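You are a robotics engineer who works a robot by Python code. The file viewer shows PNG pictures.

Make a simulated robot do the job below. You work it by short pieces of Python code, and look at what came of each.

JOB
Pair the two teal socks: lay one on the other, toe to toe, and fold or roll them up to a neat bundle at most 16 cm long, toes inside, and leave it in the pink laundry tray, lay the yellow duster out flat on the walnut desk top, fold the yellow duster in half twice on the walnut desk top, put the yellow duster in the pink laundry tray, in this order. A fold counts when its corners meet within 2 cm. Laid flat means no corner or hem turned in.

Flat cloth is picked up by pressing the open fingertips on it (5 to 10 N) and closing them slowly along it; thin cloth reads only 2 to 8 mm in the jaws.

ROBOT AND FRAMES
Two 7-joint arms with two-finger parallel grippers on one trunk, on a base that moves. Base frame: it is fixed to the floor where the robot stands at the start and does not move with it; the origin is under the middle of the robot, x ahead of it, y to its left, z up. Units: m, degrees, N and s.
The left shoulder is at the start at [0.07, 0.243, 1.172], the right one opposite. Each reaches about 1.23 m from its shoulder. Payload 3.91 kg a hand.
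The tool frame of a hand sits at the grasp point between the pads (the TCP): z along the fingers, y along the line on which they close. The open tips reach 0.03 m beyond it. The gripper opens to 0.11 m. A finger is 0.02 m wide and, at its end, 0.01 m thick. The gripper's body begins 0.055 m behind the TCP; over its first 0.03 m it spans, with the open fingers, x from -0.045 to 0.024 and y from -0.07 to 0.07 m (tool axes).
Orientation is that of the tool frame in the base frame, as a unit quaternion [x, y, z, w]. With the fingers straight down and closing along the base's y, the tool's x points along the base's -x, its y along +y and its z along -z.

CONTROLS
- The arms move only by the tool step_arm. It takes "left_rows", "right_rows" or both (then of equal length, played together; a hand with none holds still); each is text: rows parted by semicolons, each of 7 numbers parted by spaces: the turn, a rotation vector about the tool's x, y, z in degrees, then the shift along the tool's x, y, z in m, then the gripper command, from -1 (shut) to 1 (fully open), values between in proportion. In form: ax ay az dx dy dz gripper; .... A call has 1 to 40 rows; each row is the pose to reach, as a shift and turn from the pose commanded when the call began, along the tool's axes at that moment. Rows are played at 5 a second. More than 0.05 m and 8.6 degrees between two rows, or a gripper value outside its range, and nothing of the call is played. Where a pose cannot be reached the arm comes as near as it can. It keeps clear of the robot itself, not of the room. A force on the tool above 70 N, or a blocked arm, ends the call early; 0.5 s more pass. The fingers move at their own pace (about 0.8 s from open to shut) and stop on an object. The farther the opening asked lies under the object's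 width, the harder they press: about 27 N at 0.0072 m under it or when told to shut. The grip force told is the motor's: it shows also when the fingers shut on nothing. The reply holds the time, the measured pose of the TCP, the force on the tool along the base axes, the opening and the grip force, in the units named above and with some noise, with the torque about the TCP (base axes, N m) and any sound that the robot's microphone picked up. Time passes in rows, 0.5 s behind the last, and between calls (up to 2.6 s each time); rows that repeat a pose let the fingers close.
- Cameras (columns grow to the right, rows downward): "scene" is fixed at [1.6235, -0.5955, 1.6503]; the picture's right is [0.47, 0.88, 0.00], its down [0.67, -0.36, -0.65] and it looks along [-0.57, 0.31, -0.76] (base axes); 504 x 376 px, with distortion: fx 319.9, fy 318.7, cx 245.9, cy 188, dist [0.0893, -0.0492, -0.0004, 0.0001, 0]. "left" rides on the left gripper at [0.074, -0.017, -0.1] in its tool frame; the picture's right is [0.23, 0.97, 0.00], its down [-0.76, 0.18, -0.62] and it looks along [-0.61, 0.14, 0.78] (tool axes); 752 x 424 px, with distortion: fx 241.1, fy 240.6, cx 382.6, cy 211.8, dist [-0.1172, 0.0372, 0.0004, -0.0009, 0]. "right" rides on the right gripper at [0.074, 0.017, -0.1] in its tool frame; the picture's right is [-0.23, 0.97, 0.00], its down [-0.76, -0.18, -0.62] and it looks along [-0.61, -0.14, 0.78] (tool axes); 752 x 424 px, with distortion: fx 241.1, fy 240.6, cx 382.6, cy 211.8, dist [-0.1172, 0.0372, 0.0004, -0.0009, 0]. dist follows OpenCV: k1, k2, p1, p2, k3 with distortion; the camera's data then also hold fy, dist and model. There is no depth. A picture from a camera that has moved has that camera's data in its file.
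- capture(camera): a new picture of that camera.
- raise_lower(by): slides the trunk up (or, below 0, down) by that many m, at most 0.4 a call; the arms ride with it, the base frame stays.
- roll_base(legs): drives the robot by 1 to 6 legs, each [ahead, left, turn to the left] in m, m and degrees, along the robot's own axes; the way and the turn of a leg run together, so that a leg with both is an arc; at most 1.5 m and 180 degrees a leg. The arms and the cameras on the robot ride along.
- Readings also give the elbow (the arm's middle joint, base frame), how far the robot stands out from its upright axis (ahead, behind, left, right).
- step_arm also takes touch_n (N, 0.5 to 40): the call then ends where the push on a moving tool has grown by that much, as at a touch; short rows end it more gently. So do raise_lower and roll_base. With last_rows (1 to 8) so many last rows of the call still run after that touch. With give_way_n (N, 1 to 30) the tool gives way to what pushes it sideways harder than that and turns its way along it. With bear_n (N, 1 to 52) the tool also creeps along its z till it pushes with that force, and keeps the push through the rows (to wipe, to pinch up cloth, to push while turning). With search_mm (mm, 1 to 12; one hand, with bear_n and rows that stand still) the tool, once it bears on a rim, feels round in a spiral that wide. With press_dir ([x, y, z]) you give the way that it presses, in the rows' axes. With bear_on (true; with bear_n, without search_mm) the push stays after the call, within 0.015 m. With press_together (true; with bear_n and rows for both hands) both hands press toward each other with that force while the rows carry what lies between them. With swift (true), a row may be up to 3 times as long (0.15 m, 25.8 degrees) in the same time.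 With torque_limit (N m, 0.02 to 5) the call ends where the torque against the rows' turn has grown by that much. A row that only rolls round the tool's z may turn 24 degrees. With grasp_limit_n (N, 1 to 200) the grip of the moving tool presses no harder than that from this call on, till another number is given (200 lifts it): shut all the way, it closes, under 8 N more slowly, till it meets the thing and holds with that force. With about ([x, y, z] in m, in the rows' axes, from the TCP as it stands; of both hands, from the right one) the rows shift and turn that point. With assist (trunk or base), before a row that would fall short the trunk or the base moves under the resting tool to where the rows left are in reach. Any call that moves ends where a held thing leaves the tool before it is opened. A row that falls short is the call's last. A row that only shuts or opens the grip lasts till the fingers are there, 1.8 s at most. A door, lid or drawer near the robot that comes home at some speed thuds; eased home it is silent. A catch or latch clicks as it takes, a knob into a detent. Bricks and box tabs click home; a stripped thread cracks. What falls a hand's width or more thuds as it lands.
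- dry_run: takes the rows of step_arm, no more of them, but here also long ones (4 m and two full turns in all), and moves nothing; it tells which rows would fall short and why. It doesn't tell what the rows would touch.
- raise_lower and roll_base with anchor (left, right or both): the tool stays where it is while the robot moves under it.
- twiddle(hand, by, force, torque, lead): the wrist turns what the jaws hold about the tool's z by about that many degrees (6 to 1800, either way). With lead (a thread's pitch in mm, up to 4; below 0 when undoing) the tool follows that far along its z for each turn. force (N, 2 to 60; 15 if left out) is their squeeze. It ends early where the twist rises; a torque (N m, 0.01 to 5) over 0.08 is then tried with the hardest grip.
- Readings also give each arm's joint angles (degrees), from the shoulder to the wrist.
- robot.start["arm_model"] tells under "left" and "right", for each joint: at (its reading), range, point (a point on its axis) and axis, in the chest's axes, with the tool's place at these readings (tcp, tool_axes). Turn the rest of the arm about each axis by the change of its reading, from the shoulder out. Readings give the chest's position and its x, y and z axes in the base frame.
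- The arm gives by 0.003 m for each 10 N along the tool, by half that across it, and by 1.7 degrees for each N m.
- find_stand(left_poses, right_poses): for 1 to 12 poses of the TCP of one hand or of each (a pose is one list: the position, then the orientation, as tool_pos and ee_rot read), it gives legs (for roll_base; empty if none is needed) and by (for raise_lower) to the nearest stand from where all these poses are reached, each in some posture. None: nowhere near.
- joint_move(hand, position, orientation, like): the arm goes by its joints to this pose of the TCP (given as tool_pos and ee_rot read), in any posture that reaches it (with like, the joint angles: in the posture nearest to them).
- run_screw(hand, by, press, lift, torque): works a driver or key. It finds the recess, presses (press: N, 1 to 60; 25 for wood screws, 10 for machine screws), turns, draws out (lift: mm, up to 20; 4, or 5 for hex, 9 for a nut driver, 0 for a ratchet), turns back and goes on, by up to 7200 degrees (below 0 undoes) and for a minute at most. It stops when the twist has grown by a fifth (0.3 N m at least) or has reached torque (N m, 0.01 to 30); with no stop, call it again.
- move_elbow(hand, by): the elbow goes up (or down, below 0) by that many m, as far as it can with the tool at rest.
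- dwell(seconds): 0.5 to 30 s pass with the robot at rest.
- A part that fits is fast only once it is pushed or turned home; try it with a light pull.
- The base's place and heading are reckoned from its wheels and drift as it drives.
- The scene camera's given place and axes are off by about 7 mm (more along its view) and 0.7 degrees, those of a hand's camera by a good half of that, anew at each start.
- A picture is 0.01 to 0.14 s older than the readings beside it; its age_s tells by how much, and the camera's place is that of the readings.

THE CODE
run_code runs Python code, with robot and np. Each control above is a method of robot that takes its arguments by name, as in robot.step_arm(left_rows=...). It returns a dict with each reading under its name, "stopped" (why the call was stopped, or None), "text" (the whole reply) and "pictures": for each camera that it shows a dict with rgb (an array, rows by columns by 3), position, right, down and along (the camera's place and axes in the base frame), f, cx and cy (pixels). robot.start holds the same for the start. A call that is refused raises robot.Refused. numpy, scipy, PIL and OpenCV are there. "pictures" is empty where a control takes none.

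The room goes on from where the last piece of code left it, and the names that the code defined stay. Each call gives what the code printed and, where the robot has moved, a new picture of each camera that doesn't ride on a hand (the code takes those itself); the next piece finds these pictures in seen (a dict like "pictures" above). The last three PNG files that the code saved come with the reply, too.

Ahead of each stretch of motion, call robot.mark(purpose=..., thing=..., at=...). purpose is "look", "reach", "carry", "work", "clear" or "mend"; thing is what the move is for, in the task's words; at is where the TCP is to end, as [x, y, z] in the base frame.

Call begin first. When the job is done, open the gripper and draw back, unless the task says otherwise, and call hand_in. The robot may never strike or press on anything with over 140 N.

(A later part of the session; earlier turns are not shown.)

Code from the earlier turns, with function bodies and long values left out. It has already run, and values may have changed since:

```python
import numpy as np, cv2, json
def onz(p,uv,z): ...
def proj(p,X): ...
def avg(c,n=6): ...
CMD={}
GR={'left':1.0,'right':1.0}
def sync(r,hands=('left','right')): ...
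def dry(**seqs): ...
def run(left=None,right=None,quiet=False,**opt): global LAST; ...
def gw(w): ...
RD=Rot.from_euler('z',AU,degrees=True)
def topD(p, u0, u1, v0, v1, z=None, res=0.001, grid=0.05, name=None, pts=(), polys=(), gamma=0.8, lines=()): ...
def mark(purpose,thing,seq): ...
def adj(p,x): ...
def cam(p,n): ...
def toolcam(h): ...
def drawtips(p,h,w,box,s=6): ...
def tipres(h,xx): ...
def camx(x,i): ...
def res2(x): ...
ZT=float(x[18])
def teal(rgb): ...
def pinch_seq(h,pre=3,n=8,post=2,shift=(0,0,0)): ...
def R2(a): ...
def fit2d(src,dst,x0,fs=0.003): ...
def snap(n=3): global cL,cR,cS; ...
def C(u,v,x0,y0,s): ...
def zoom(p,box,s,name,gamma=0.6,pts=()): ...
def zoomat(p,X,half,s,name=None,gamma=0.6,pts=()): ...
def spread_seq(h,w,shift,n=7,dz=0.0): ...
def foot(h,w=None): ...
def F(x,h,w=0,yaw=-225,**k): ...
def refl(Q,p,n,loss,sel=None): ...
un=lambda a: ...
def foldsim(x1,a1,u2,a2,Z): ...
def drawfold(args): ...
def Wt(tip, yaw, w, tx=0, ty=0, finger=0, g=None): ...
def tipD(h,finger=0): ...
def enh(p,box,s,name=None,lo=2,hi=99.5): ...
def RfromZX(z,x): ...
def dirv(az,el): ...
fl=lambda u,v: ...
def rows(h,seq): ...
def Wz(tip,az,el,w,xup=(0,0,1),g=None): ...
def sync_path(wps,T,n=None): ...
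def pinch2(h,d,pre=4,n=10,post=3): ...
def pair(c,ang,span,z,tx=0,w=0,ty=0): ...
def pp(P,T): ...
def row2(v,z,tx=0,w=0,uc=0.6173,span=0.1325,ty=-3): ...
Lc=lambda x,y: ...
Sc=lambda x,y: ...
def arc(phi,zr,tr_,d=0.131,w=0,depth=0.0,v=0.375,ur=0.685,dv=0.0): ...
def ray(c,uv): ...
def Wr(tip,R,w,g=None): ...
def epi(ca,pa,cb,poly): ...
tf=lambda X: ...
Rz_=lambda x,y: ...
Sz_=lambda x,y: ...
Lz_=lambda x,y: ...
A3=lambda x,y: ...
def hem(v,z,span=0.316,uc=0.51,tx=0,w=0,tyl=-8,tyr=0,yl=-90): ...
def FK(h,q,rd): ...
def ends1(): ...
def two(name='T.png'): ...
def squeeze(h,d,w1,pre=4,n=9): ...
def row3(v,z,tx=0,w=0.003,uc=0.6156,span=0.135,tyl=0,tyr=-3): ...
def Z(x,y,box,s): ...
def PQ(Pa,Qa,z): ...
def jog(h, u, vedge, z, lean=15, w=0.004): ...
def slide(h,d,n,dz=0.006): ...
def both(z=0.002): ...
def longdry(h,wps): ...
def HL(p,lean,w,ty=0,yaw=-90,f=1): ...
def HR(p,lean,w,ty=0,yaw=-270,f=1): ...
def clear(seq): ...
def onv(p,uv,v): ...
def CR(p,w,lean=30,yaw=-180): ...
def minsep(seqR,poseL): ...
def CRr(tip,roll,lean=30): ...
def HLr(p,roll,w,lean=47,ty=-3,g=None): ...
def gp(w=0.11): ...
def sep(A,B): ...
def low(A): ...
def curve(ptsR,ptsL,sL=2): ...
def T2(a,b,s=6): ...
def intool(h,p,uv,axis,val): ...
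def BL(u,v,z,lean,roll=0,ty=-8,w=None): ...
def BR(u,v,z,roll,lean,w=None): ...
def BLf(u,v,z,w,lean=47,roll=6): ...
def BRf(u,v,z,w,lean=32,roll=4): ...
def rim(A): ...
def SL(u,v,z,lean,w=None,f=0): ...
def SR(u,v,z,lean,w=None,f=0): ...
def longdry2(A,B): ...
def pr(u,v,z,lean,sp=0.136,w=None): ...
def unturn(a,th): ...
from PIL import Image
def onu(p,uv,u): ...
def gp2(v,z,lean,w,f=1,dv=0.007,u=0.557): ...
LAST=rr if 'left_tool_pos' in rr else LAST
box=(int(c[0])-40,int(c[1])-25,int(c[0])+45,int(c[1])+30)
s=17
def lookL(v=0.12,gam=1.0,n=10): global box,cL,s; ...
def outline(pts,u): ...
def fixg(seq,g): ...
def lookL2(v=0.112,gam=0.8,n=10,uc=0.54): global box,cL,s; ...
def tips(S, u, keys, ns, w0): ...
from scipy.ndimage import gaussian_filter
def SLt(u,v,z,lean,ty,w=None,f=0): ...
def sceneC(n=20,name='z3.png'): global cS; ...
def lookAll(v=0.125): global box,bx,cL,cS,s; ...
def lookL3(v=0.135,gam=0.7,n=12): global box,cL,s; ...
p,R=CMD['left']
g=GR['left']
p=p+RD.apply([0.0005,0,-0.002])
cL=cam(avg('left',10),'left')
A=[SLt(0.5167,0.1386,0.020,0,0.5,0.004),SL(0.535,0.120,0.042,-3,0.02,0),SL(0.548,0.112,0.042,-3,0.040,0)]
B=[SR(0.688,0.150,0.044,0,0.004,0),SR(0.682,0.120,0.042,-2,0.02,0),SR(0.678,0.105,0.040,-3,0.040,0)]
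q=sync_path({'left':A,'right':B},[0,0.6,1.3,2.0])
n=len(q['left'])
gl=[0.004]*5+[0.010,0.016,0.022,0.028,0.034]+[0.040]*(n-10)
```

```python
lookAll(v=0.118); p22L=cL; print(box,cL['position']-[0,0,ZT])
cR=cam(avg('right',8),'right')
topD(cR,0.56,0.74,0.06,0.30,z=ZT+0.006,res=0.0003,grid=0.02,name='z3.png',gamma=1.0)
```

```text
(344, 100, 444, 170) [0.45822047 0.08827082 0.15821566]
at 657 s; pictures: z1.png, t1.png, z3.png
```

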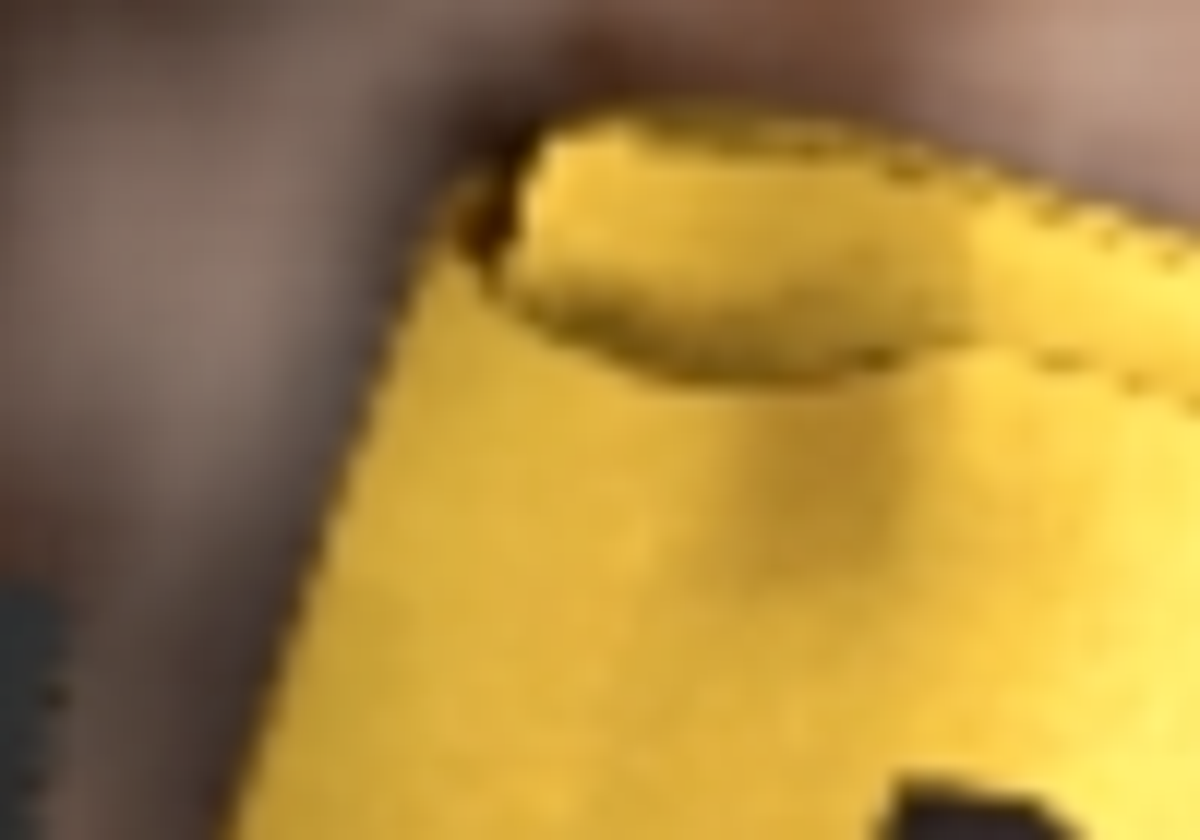

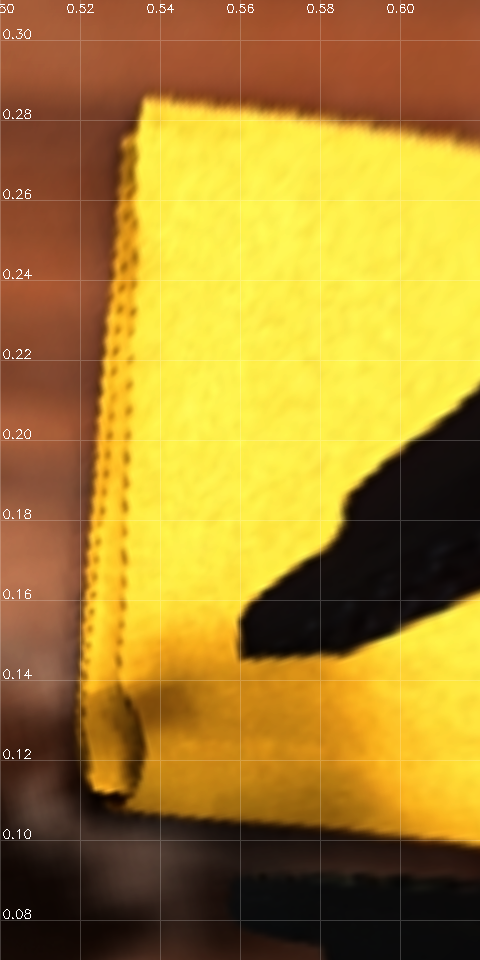

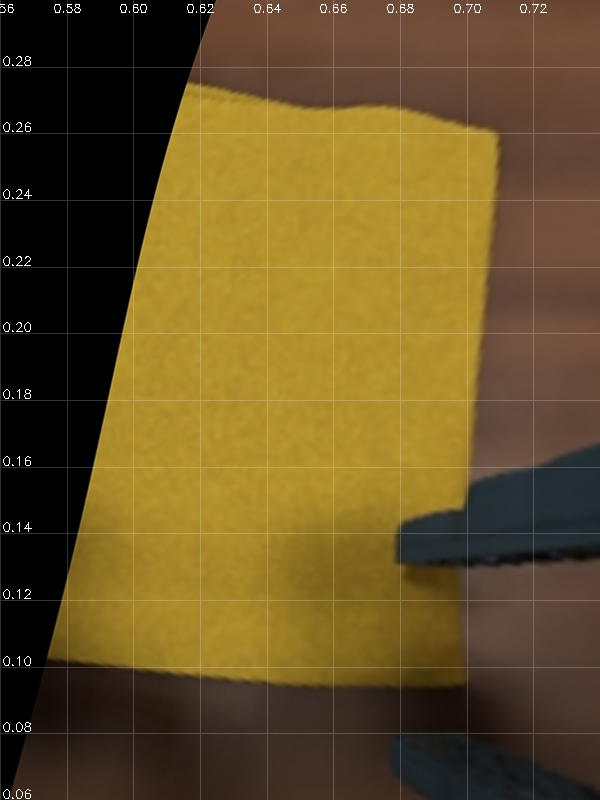

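```python
print('outer bottom',onz(cL,Z(495,165,box,s),ZT+0.001),'inner bottom',onz(cL,Z(720,100,box,s),ZT+0.002),'L2 edge',onz(cL,Z(905,170,box,s),ZT+0.003),'L1 edge',onz(cL,Z(1055,360,box,s),ZT+0.004))
for u in (0.5275,0.5295): outline([(495,165),(455,190),(440,235),(490,295),(560,345),(660,380),(760,390),(880,365),(960,345),(1055,360)],u)
for u in (0.520,): outline([(720,100),(620,115),(548,140),(620,135),(700,142),(800,148),(905,170)],u)
for q_ in [(440,225),(385,380),(305,600),(235,820)]:
    print('nearwall',np.round(onz(cL,Z(q_[0],q_[1],box,s),ZT+0.008),4))
zoomat(cL,[0.535,0.278,ZT+0.004],25,20,'z2.png',gamma=2.2)
c=proj(cL,np.array([[0.535,0.278,ZT+0.004]]))[0]; bx=(int(c[0]-25),int(c[1]-25),int(c[0]-25)+50,int(c[1]-25)+50)
sceneC()
```

```text
outer bottom [[0.52665905 0.11016394 0.78228474]] inner bottom [[0.51977035 0.12124526 0.78328474]] L2 edge [[0.52089225 0.13230185 0.78428474]] L1 edge [[0.5295325  0.14444061 0.78528474]]
[[0.1104, -0.0009], [0.108, 0.0035], [0.107, 0.0095], [0.1096, 0.0153], [0.1132, 0.0194], [0.1185, 0.0209], [0.1241, 0.0197], [0.1316, 0.0138], [0.137, 0.0092], [0.1428, 0.0084]]
arc 0.0567
[[0.1111, -0.0055], [0.1086, -0.001], [0.1076, 0.0052], [0.1102, 0.0112], [0.1139, 0.0153], [0.1194, 0.017], [0.1251, 0.0157], [0.1328, 0.0097], [0.1384, 0.0049], [0.1444, 0.0041]]
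arc 0.0583
[[0.1214, 0.0014], [0.1153, 0.0066], [0.111, 0.0118], [0.1151, 0.0092], [0.1196, 0.0078], [0.1255, 0.0055], [0.1317, 0.0052]]
arc 0.0368
nearwall [[0.5276 0.1071 0.7893]]
nearwall [[0.5374 0.1061 0.7893]]
nearwall [[0.5527 0.1045 0.7893]]
nearwall [[0.5697 0.1032 0.7893]]
at 657 s; pictures: z2.png, z3.png
```

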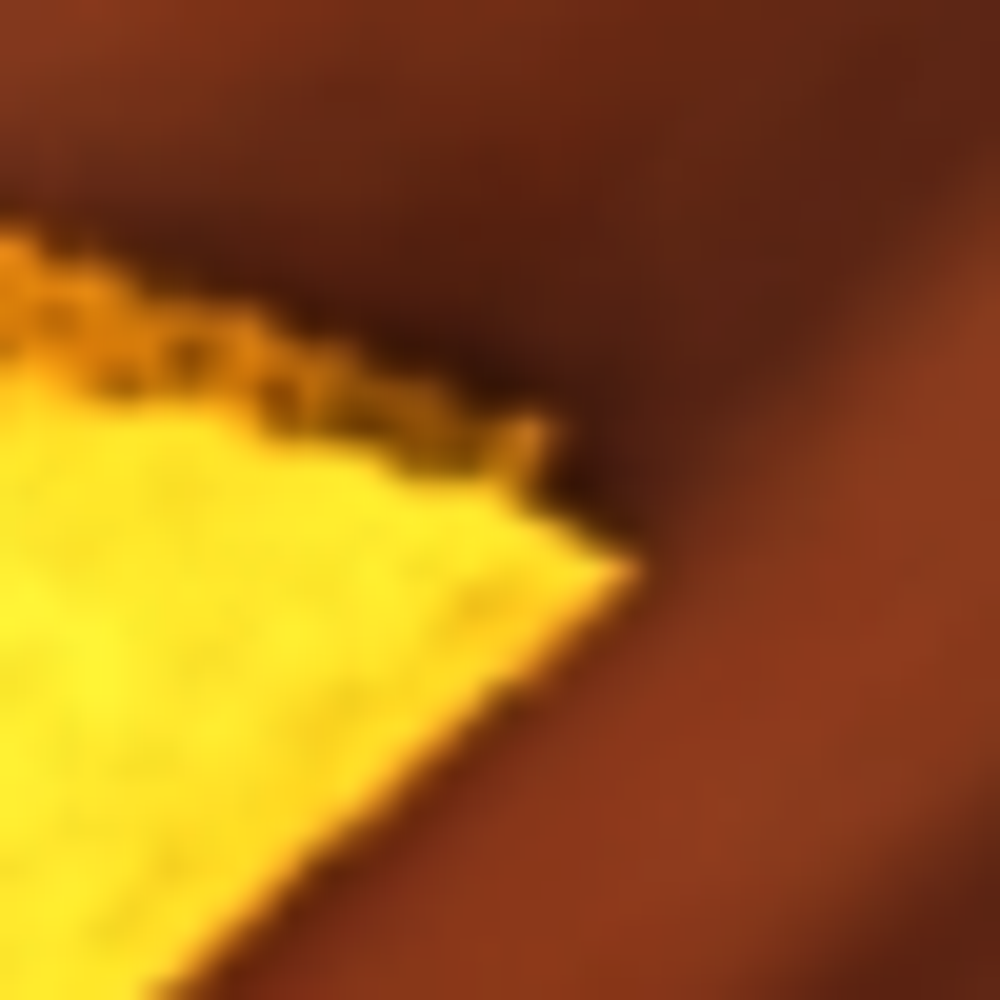

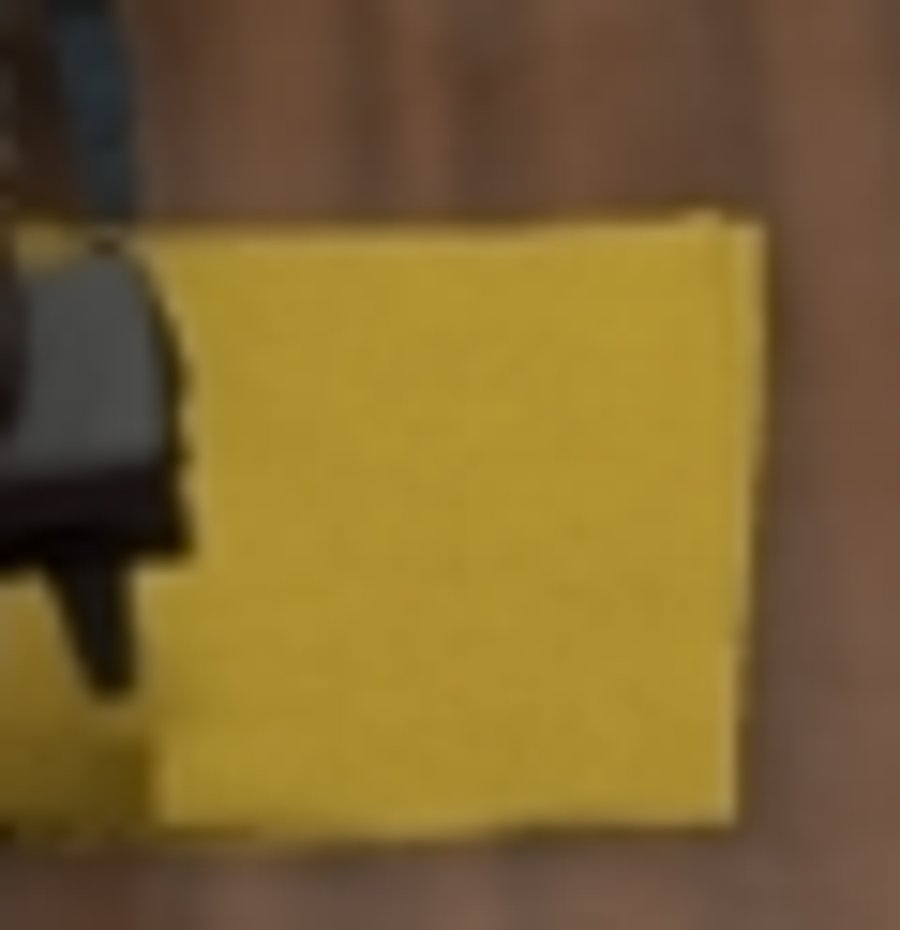

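```python
r=robot.dwell(seconds=1.0)
UL,UR=0.548,0.674; VL,VR=0.131,0.120
A=[SL(UL,VL+0.001,0.022,-1,0.040,1),SL(UL,VL,0.0085,-1,0.040,1)]
B=[SR(UR,VR+0.001,0.022,-1,0.040,1),SR(UR,VR,0.0085,-1,0.040,1)]
q=sync_path({'left':A,'right':B},[0,0.6,1.3]); q={h:fixg(q[h],gw(0.040)) for h in q}
print(sep(q['left'],q['right']).min())
mark('reach','yellow duster',q['left'])
r=run(**q)
for h in('left','right'): print(h,tipD(h,1)-[0,0,ZT])
ws=[0.040]*4+[0.0365,0.033,0.0295,0.026,0.0225,0.019,0.0155]
A=[SL(UL,VL,0.0085,-1,w_,1) for w_ in ws]; B=[SR(UR,VR,0.0085,-1,w_,1) for w_ in ws]
r=run(left=A,right=B,bear_n=5)
for h in('left','right'): print(h,tipD(h,1)-[0,0,ZT],tipD(h,-1)-[0,0,ZT])
lookL3(v=0.125); p23L=cL
cR=cam(avg('right',6),'right'); zoom(cR,(250,0,520,240),4,'z3.png',gamma=0.9)
```

```text
0.031
t 659.8 stopped: None | base [0.4954, -0.8486, 71.3]
  left [0.8561, -0.4153, 0.8202] F [1.4, 0.0, 0.3] w 0.0403 g 0.0 q [76.9, 11.9, -102.2, 112.4, 68.7, -73.9, 13.9] elb [0.3866, -0.1872, 1.0997]
  right [0.9803, -0.4668, 0.8182] F [-0.2, 0.2, -0.3] w 0.04 g 0.1 q [56.8, 75.6, -82.6, 130.9, -107.5, 66.4, -33.5] elb [1.2838, -0.8875, 1.1408]
   ["left joints allow a turn about the tool's z of: [190.0, -190.0]", "right joints allow a turn about the tool's z of: [200.0, -130.0]", 'stops so far: 1']
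left [0.54795666 0.12969631 0.00964723]
right [0.67219568 0.1215475  0.00785215]
t 662.5 stopped: None | base [0.4954, -0.8487, 71.3]
  left [0.8593, -0.4046, 0.8162] F [0.1, -2.0, 7.7] w 0.0164 g 5.3 q [76.7, 11.9, -102.0, 110.8, 69.3, -73.4, 12.1] elb [0.3839, -0.1867, 1.0984]
  right [0.9826, -0.456, 0.816] F [-1.4, -0.7, 5.8] w 0.016 g 4.1 q [56.7, 74.6, -82.2, 129.3, -106.9, 66.2, -34.3] elb [1.2851, -0.8786, 1.1337]
   ["left joints allow a turn about the tool's z of: [190.0, -190.0]", "right joints allow a turn about the tool's z of: [210.0, -130.0]", 'stops so far: 1']
left [0.54749908 0.12877935 0.00534963] [0.54758993 0.11238199 0.00506993]
right [0.67060535 0.12060914 0.00551951] [0.67043232 0.10461284 0.0052223 ]
(339, 120, 469, 206)
at 663 s; pictures: scene, z1.png, t1.png, z3.png
```

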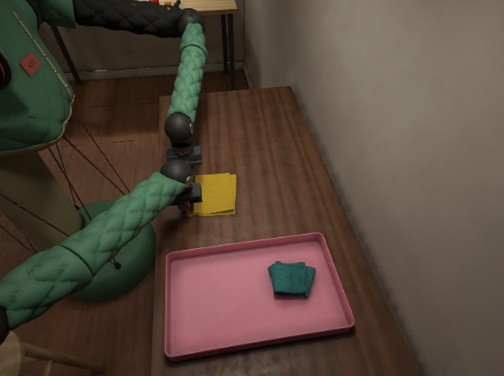

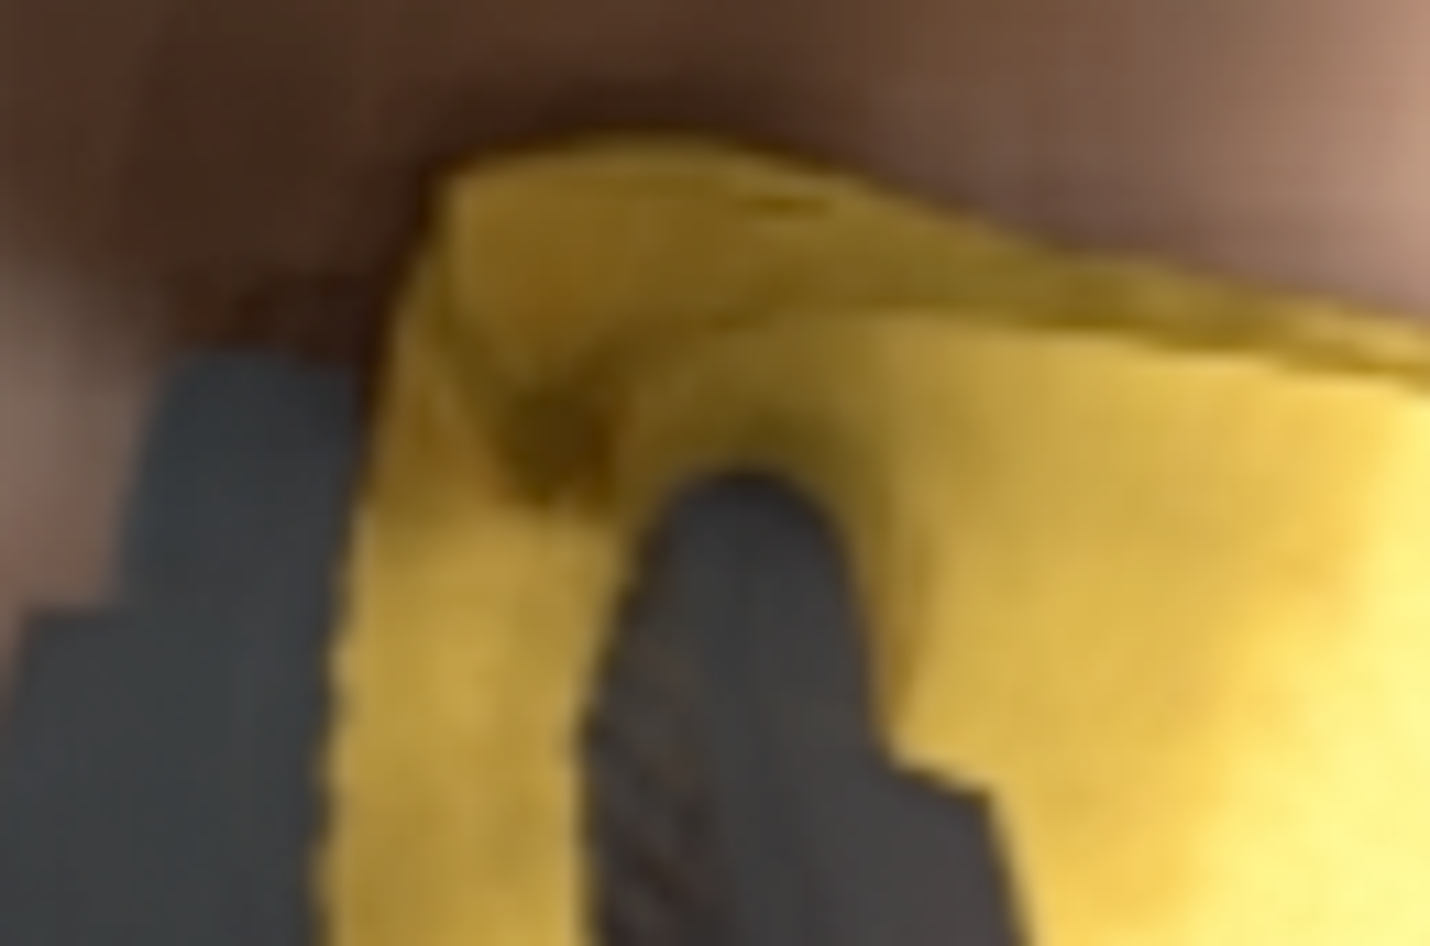

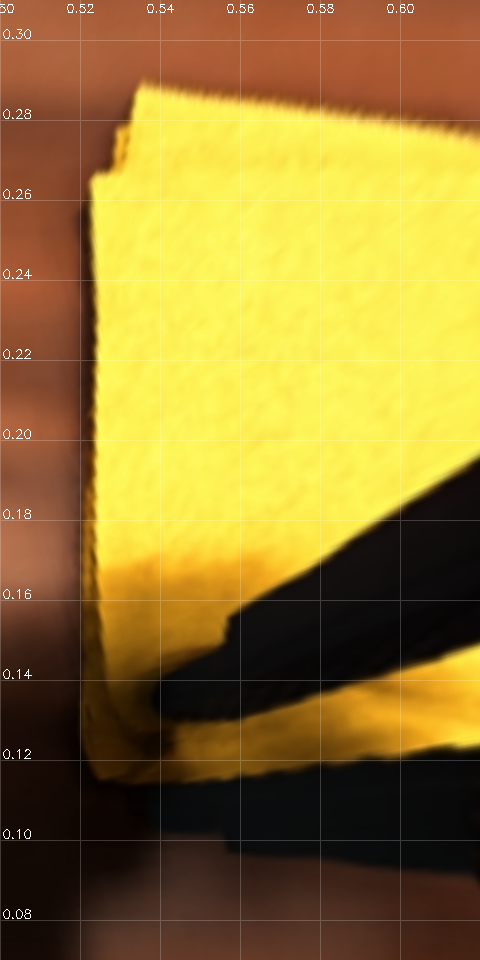

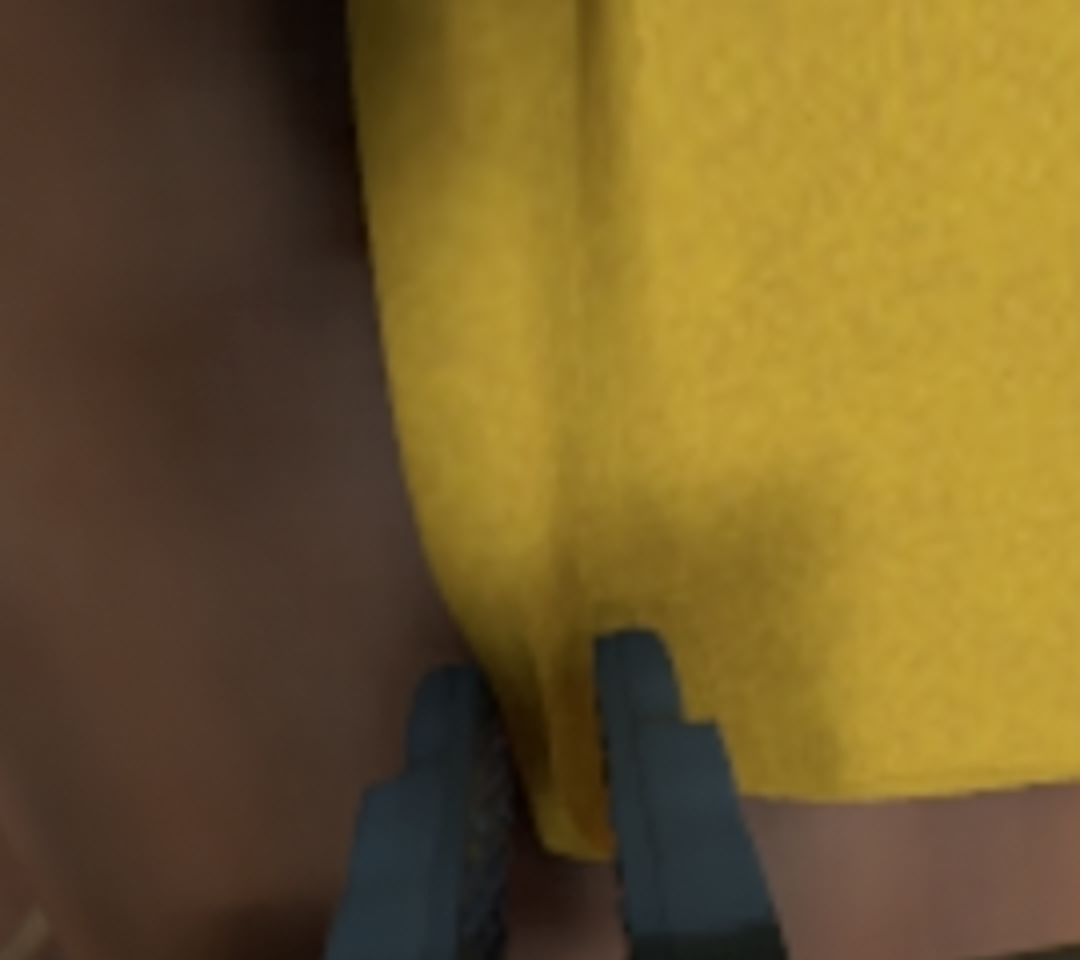

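```python
cR=cam(avg('right',8),'right'); cL=cam(avg('left',12),'left')
topD(cR,0.54,0.74,0.06,0.30,z=ZT+0.004,res=0.0003,grid=0.02,name='t3.png',gamma=1.0)
zoom(cL,(330,110,660,300),4,'z1.png',gamma=1.0)
sceneC()
```

```text
at 663 s; pictures: t3.png, z1.png, z3.png
```

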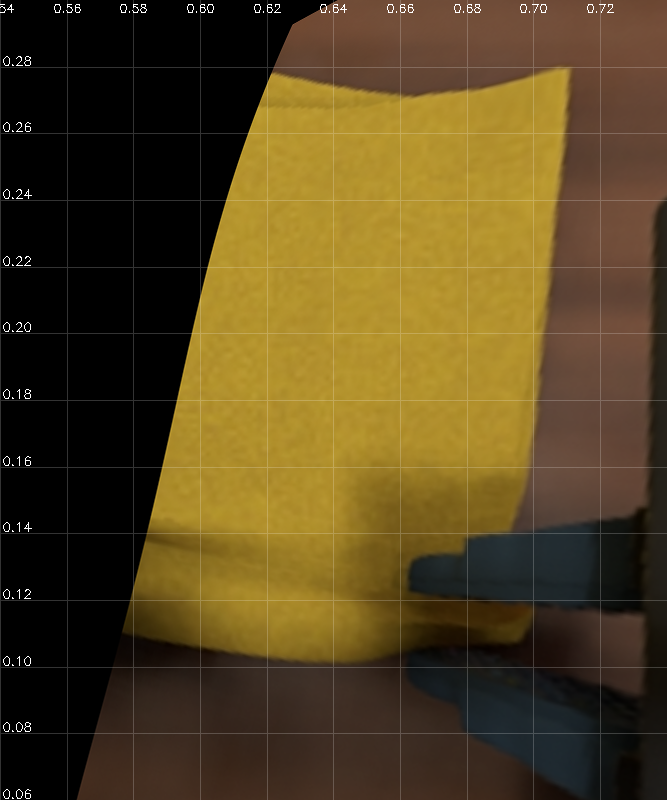

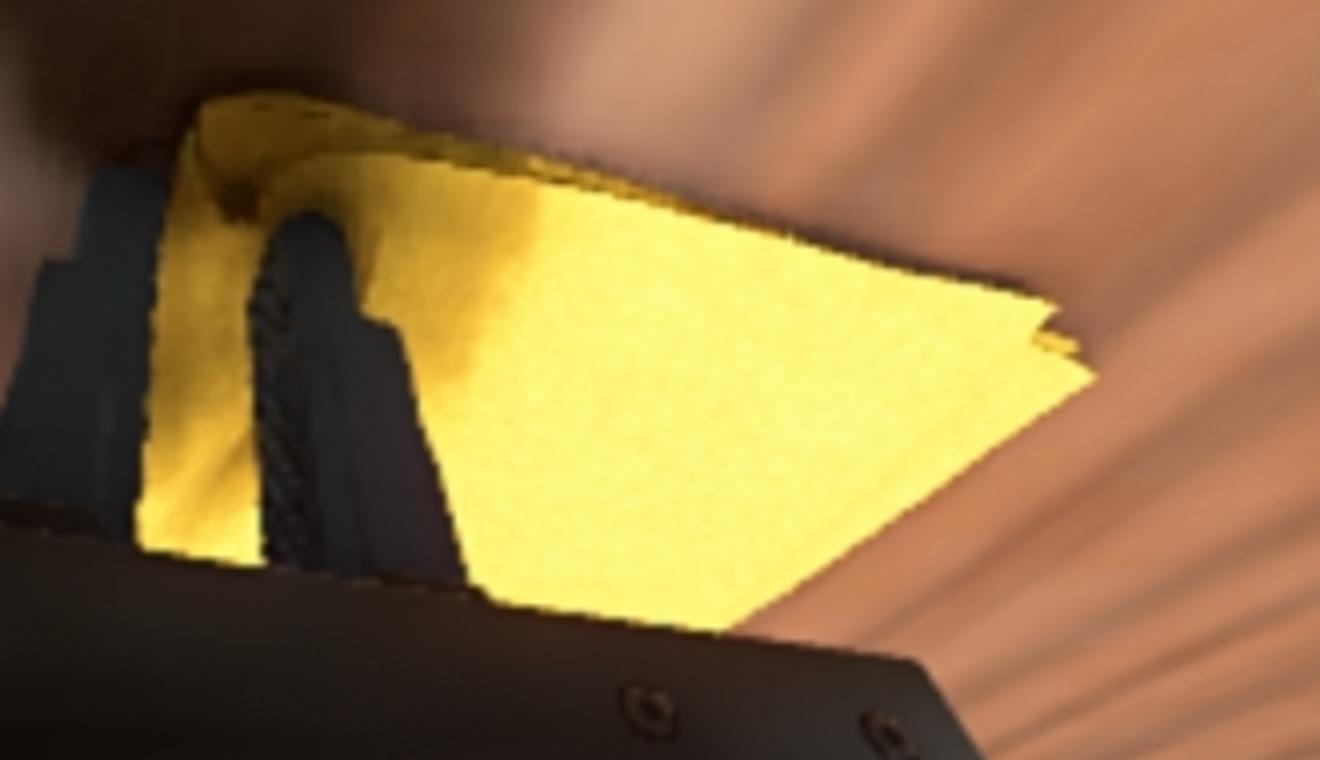

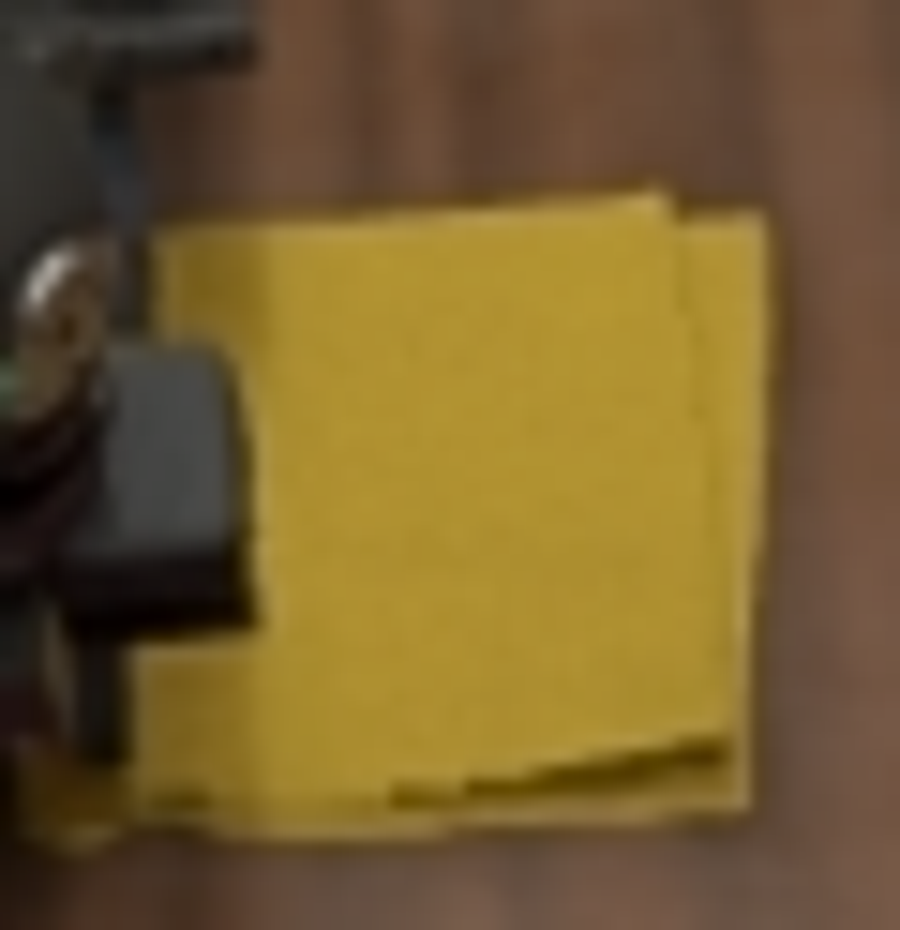

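```python
box=(339,120,469,206); s=11
print(cL['position']-[0,0,ZT])
for u in (0.524,0.526,0.528): outline([(430,230),(410,330),(470,430),(550,500),(610,460),(640,370),(720,325),(850,315),(1100,335),(1430,395)],u)
for u in (0.519,0.521): outline([(850,180),(660,135),(540,155),(450,185),(600,185),(790,205),(1000,270)],u)
cL3=cam(avg('left',24),'left')
bb=(360,125,460,195); im=np.clip(cL3['rgb'][bb[1]:bb[3],bb[0]:bb[2]].astype(float),0,255)
g=im[...,0]*0.5+im[...,1]*0.5-im[...,2]*0.5
gg=g-0.75*gaussian_filter(g,3); gg=np.clip((gg-np.percentile(gg,2))/(np.percentile(gg,99.5)-np.percentile(gg,2)),0,1)*255
Image.fromarray(gg.astype(np.uint8)).resize((1300,910),Image.BICUBIC).save('z2.png')
zoom(cR,(150,0,450,200),4,'z3.png',gamma=1.2)
```

```text
[0.45844722 0.10285136 0.12406743]
[[0.1139, 0.0104], [0.1132, 0.0195], [0.1161, 0.0265], [0.1197, 0.0305], [0.1225, 0.0266], [0.1241, 0.0189], [0.1282, 0.0134], [0.1351, 0.0099], [0.149, 0.0063], [0.1684, 0.0044]]
arc 0.0832
[[0.1142, 0.0069], [0.1135, 0.0163], [0.1165, 0.0235], [0.1202, 0.0276], [0.1231, 0.0236], [0.1247, 0.0156], [0.129, 0.01], [0.1361, 0.0064], [0.1504, 0.0027], [0.1704, 0.0008]]
arc 0.0858
[[0.1146, 0.0034], [0.1138, 0.0131], [0.1169, 0.0205], [0.1208, 0.0248], [0.1237, 0.0207], [0.1254, 0.0124], [0.1298, 0.0067], [0.1371, 0.0029], [0.1519, -0.0009], [0.1724, -0.0029]]
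arc 0.0883
[[0.1339, 0.0057], [0.1241, 0.0056], [0.1181, 0.0101], [0.1139, 0.0147], [0.121, 0.0117], [0.1305, 0.0096], [0.141, 0.0113]]
arc 0.0516
[[0.1349, 0.0018], [0.1248, 0.0016], [0.1186, 0.0064], [0.1142, 0.0111], [0.1216, 0.008], [0.1314, 0.0058], [0.1422, 0.0075]]
arc 0.0533
at 663 s; pictures: z2.png, z3.png
```

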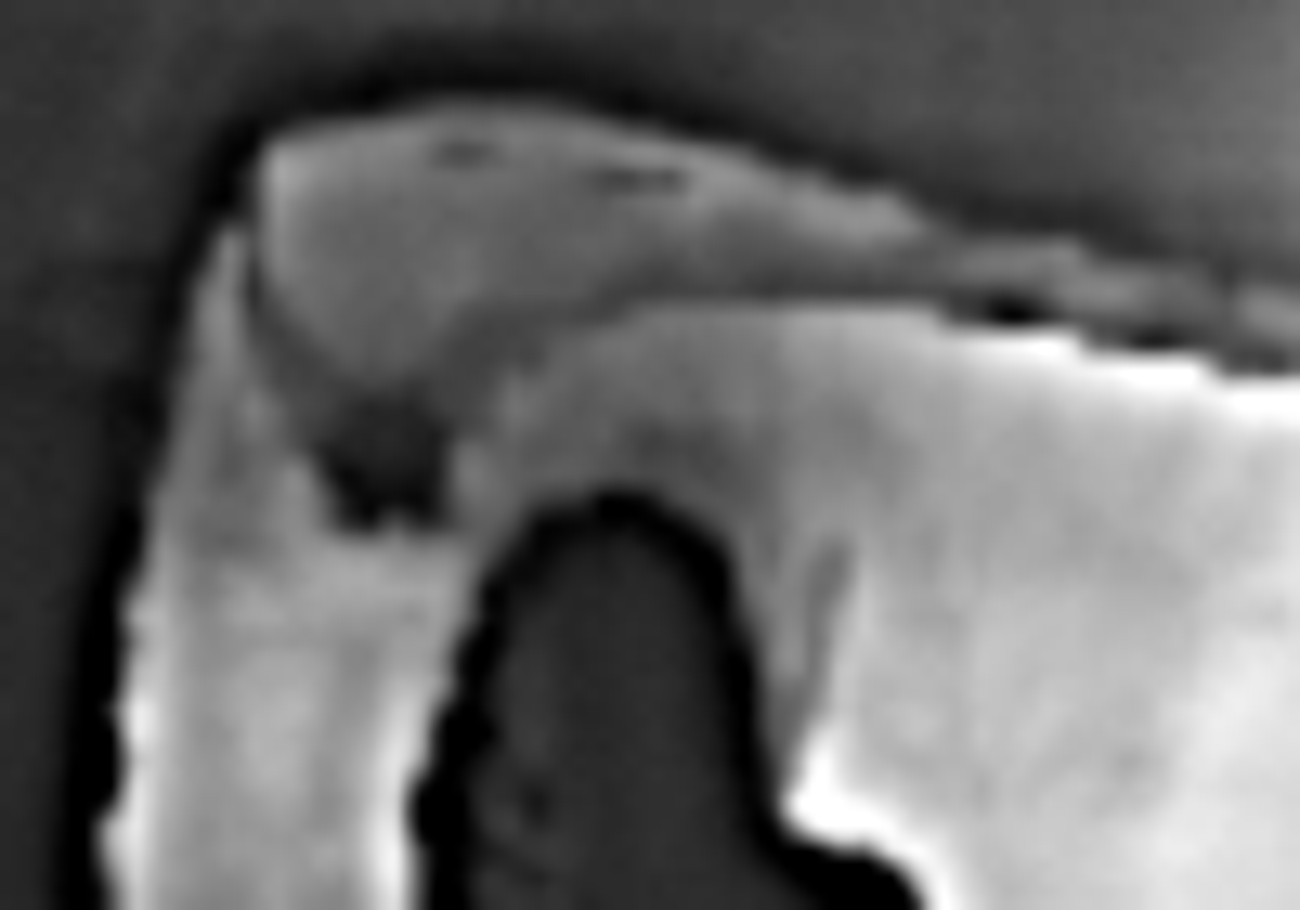

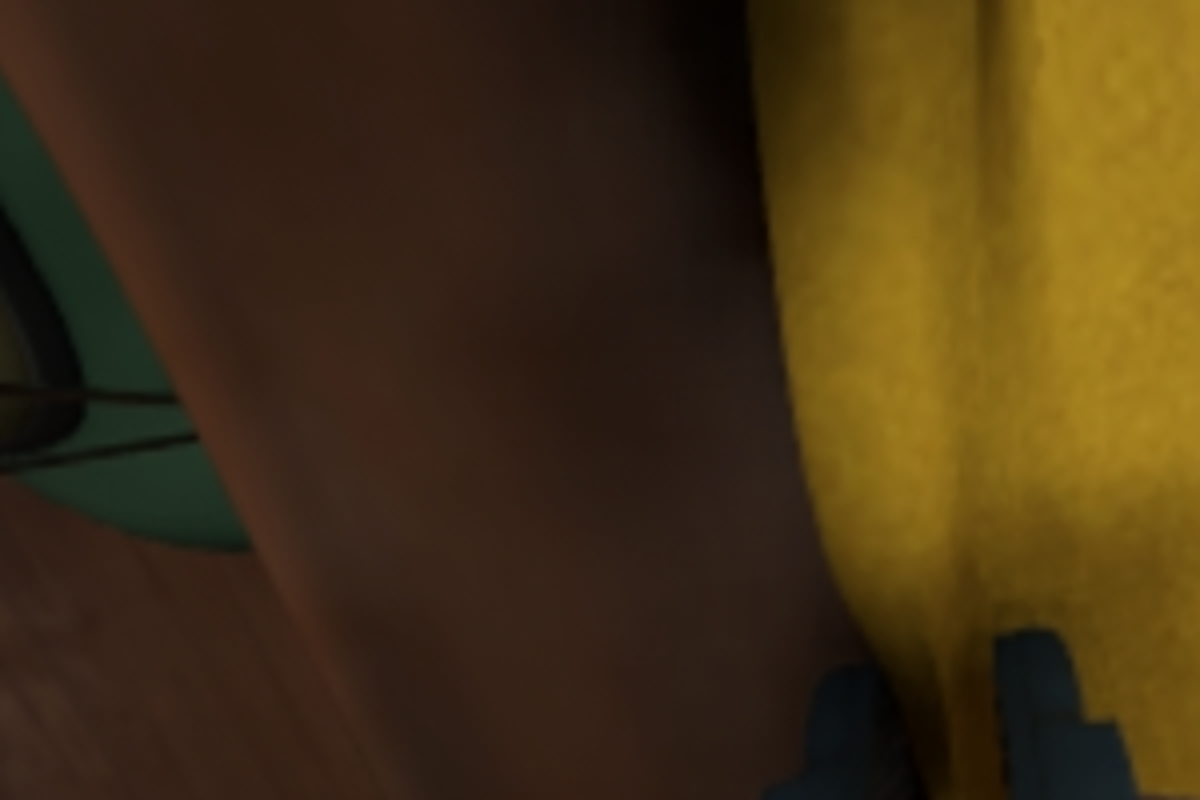

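```python
sync(LAST,('left','right'))
A1=[SL(UL,0.129,0.0055,-1,0.024,1),SL(UL,0.129,0.008,-1,0.032,1),SL(UL,0.131,0.014,-1,0.038,1),SL(UL,0.133,0.023,-1,0.038,1),SL(UL,0.134,0.033,-1,0.038,1)]
B1=[SR(0.671,0.1206,0.0055,-1,0.024,1),SR(0.671,0.1206,0.008,-1,0.032,1),SR(0.671,0.122,0.014,-1,0.038,1),SR(0.671,0.124,0.023,-1,0.038,1),SR(0.671,0.126,0.033,-1,0.038,1)]
save=(dict(CMD),dict(GR))
CMD['left']=A1[-1][:2]; CMD['right']=B1[-1][:2]
q=sync_path({'left':[SL(0.535,0.112,0.044,0,0.02,0),SLt(0.503,0.124,0.030,0,0.5,0.004)],'right':[SR(0.662,0.15,0.044,0,0.02,0),SR(0.637,0.228,0.022,0,0.004,0)]},[0,0.7,1.8])
CMD.update(save[0]); n=len(q['left'])
gl=[0.038]*2+[0.031,0.024,0.017,0.010]+[0.004]*(n-6)
A=A1+[(p,R,gw(w_)) for (p,R,_),w_ in zip(q['left'],gl)]; B=B1+[(p,R,gw(w_)) for (p,R,_),w_ in zip(q['right'],gl)]
print(low(A),low(B),sep(A,B))
dry(left=A,right=B)
mark('mend','yellow duster',A)
r=run(left=A,right=B)
for h in('left','right'): print(h,tipD(h,0)-[0,0,ZT])
```

```text
[0.003 0.006 0.012 0.021 0.031 0.033 0.036 0.04  0.042 0.043 0.042 0.041
 0.039 0.035 0.032 0.03 ] [0.003 0.005 0.011 0.02  0.03  0.032 0.036 0.04  0.042 0.042 0.04  0.038
 0.033 0.028 0.023 0.02 ] [0.029 0.029 0.029 0.029 0.029 0.029 0.03  0.031 0.032 0.032 0.03  0.027
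 0.026 0.024 0.023 0.021]
DRY every row is in reach
t 666.6 stopped: None | base [0.4954, -0.8486, 71.3]
  left [0.8227, -0.3869, 0.8399] F [-0.4, 0.2, 0.2] w 0.0035 g 0.2 q [80.6, 13.2, -102.6, 112.8, 75.1, -80.4, 11.6] elb [0.3778, -0.1768, 1.1307]
  right [0.9916, -0.3358, 0.8287] F [-0.4, 0.8, -0.9] w 0.003 g 0.0 q [61.7, 63.7, -79.5, 117.0, -101.1, 72.9, -38.1] elb [1.2682, -0.782, 1.0995]
   ["left joints allow a turn about the tool's z of: [180.0, -180.0]", "right joints allow a turn about the tool's z of: [210.0, -130.0]", 'stops so far: 1']
left [0.50281421 0.12477729 0.02861586]
right [0.63964331 0.22840182 0.01804327]
at 667 s; pictures: scene
```

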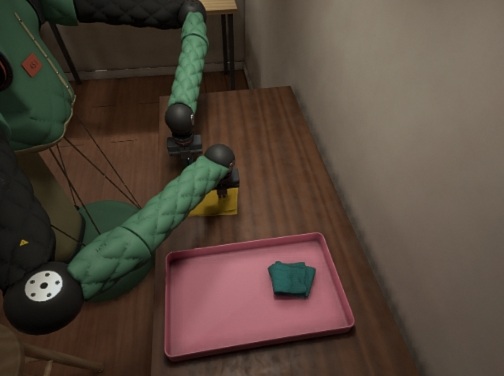

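```python
cL=cam(avg('left',12),'left'); cR=cam(avg('right',8),'right'); p24L=cL
topD(cL,0.49,0.60,0.08,0.31,z=ZT+0.004,res=0.00023,grid=0.01,name='t1.png',gamma=1.1)
topD(cR,0.49,0.73,0.08,0.31,z=ZT+0.004,res=0.00025,grid=0.02,name='t3.png',gamma=0.9)
print(cL['position']-[0,0,ZT],cR['position']-[0,0,ZT])
```

```text
[0.43277053 0.10694239 0.15851029] [0.59355441 0.24247149 0.16154229]
at 667 s; pictures: t1.png, t3.png
```

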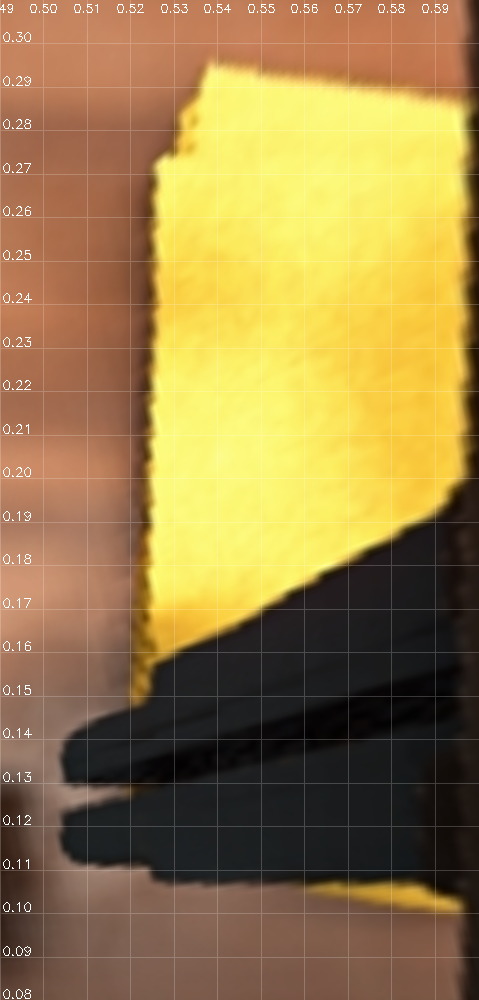

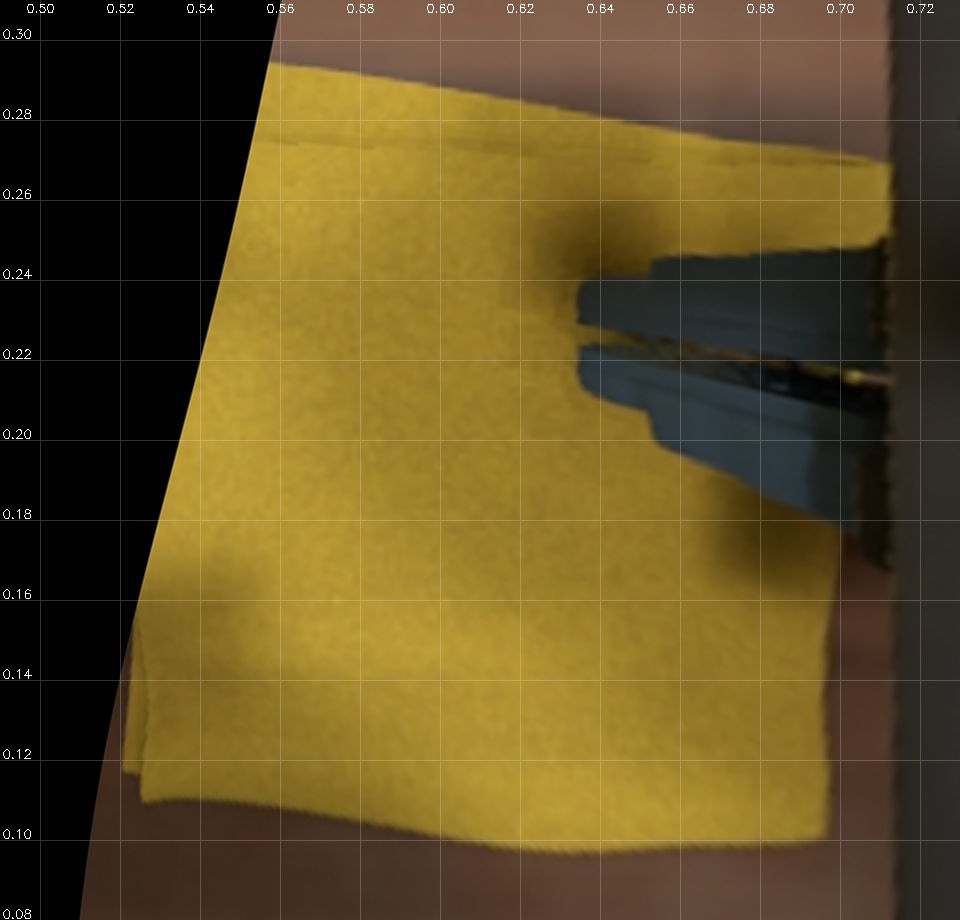

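```python
A=[SLt(0.511,0.129,0.020,0,0.5,0.004),SLt(0.5155,0.131,0.0075,0,0.5,0.004)]
B=[SR(0.645,0.234,0.016,0,0.004,0),SR(0.648,0.237,0.0105,0,0.004,0)]
q=sync_path({'left':A,'right':B},[0,0.6,1.3]); q={h:fixg(q[h],GR[h]) for h in q}
print(sep(q['left'],q['right']))
dry(**q)
mark('mend','yellow duster',q['left'])
r=run(**q)
for h in('left','right'): print(h,tipD(h,0)-[0,0,ZT])
cL=cam(avg('left',10),'left'); cR=cam(avg('right',8),'right')
topD(cL,0.49,0.57,0.09,0.22,z=ZT+0.003,res=0.00014,grid=0.01,name='t1.png',gamma=0.9)
topD(cR,0.49,0.62,0.08,0.22,z=ZT+0.003,res=0.00016,grid=0.01,name='t3.png',gamma=0.8)
```

```text
[0.022 0.022 0.023 0.023 0.024 0.023 0.021 0.02  0.02 ]
DRY every row is in reach
t 668.8 stopped: None | base [0.4954, -0.8486, 71.3]
  left [0.8368, -0.3845, 0.817] F [-0.2, 0.8, 0.5] w 0.0035 g 0.1 q [79.1, 11.8, -103.4, 109.9, 73.8, -79.5, 10.5] elb [0.3866, -0.1825, 1.1156]
  right [1.0029, -0.3307, 0.8185] F [-0.4, -0.1, 0.2] w 0.003 g 0.0 q [61.1, 63.6, -79.5, 115.2, -101.1, 72.2, -39.9] elb [1.2697, -0.7831, 1.0961]
   ["left joints allow a turn about the tool's z of: [180.0, -180.0]", "right joints allow a turn about the tool's z of: [210.0, -130.0]", 'stops so far: 1']
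left [0.5153538  0.13161614 0.0057158 ]
right [0.64864142 0.23693024 0.00784327]
at 669 s; pictures: scene, t1.png, t3.png
```

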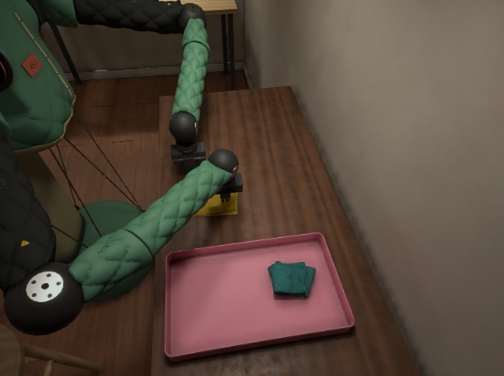

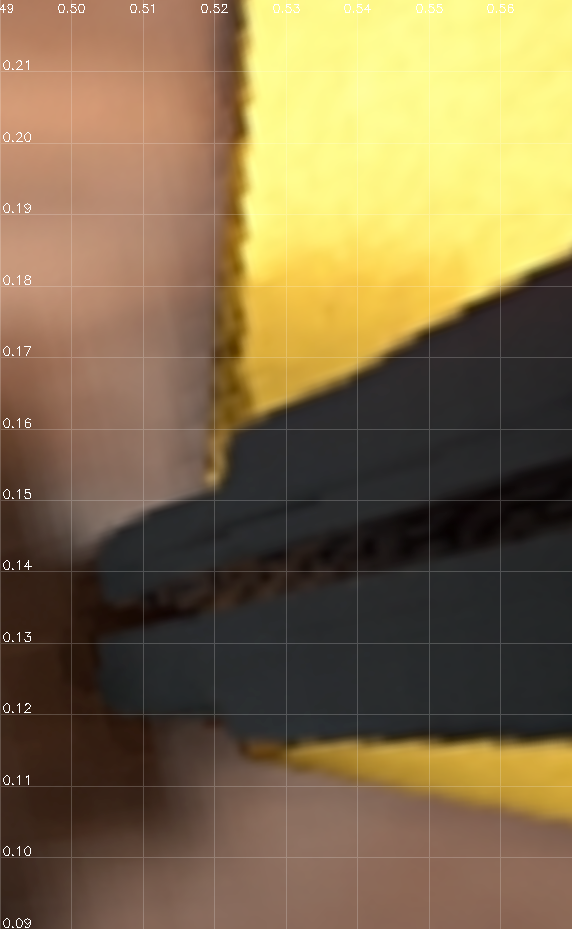

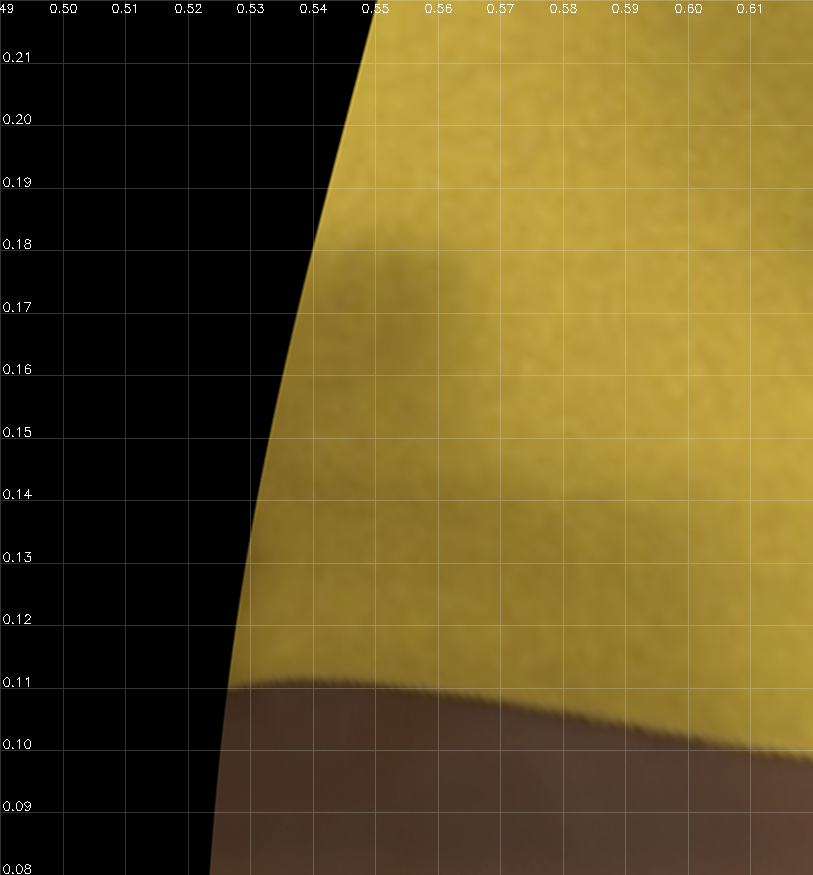

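```python
lookAll(0.131)
print(tipD('left'),tipD('right'))
```

```text
[0.5153538  0.13161614 0.78700054] [0.64864142 0.23693024 0.78912801]
at 669 s; pictures: z1.png, t1.png, z3.png
```

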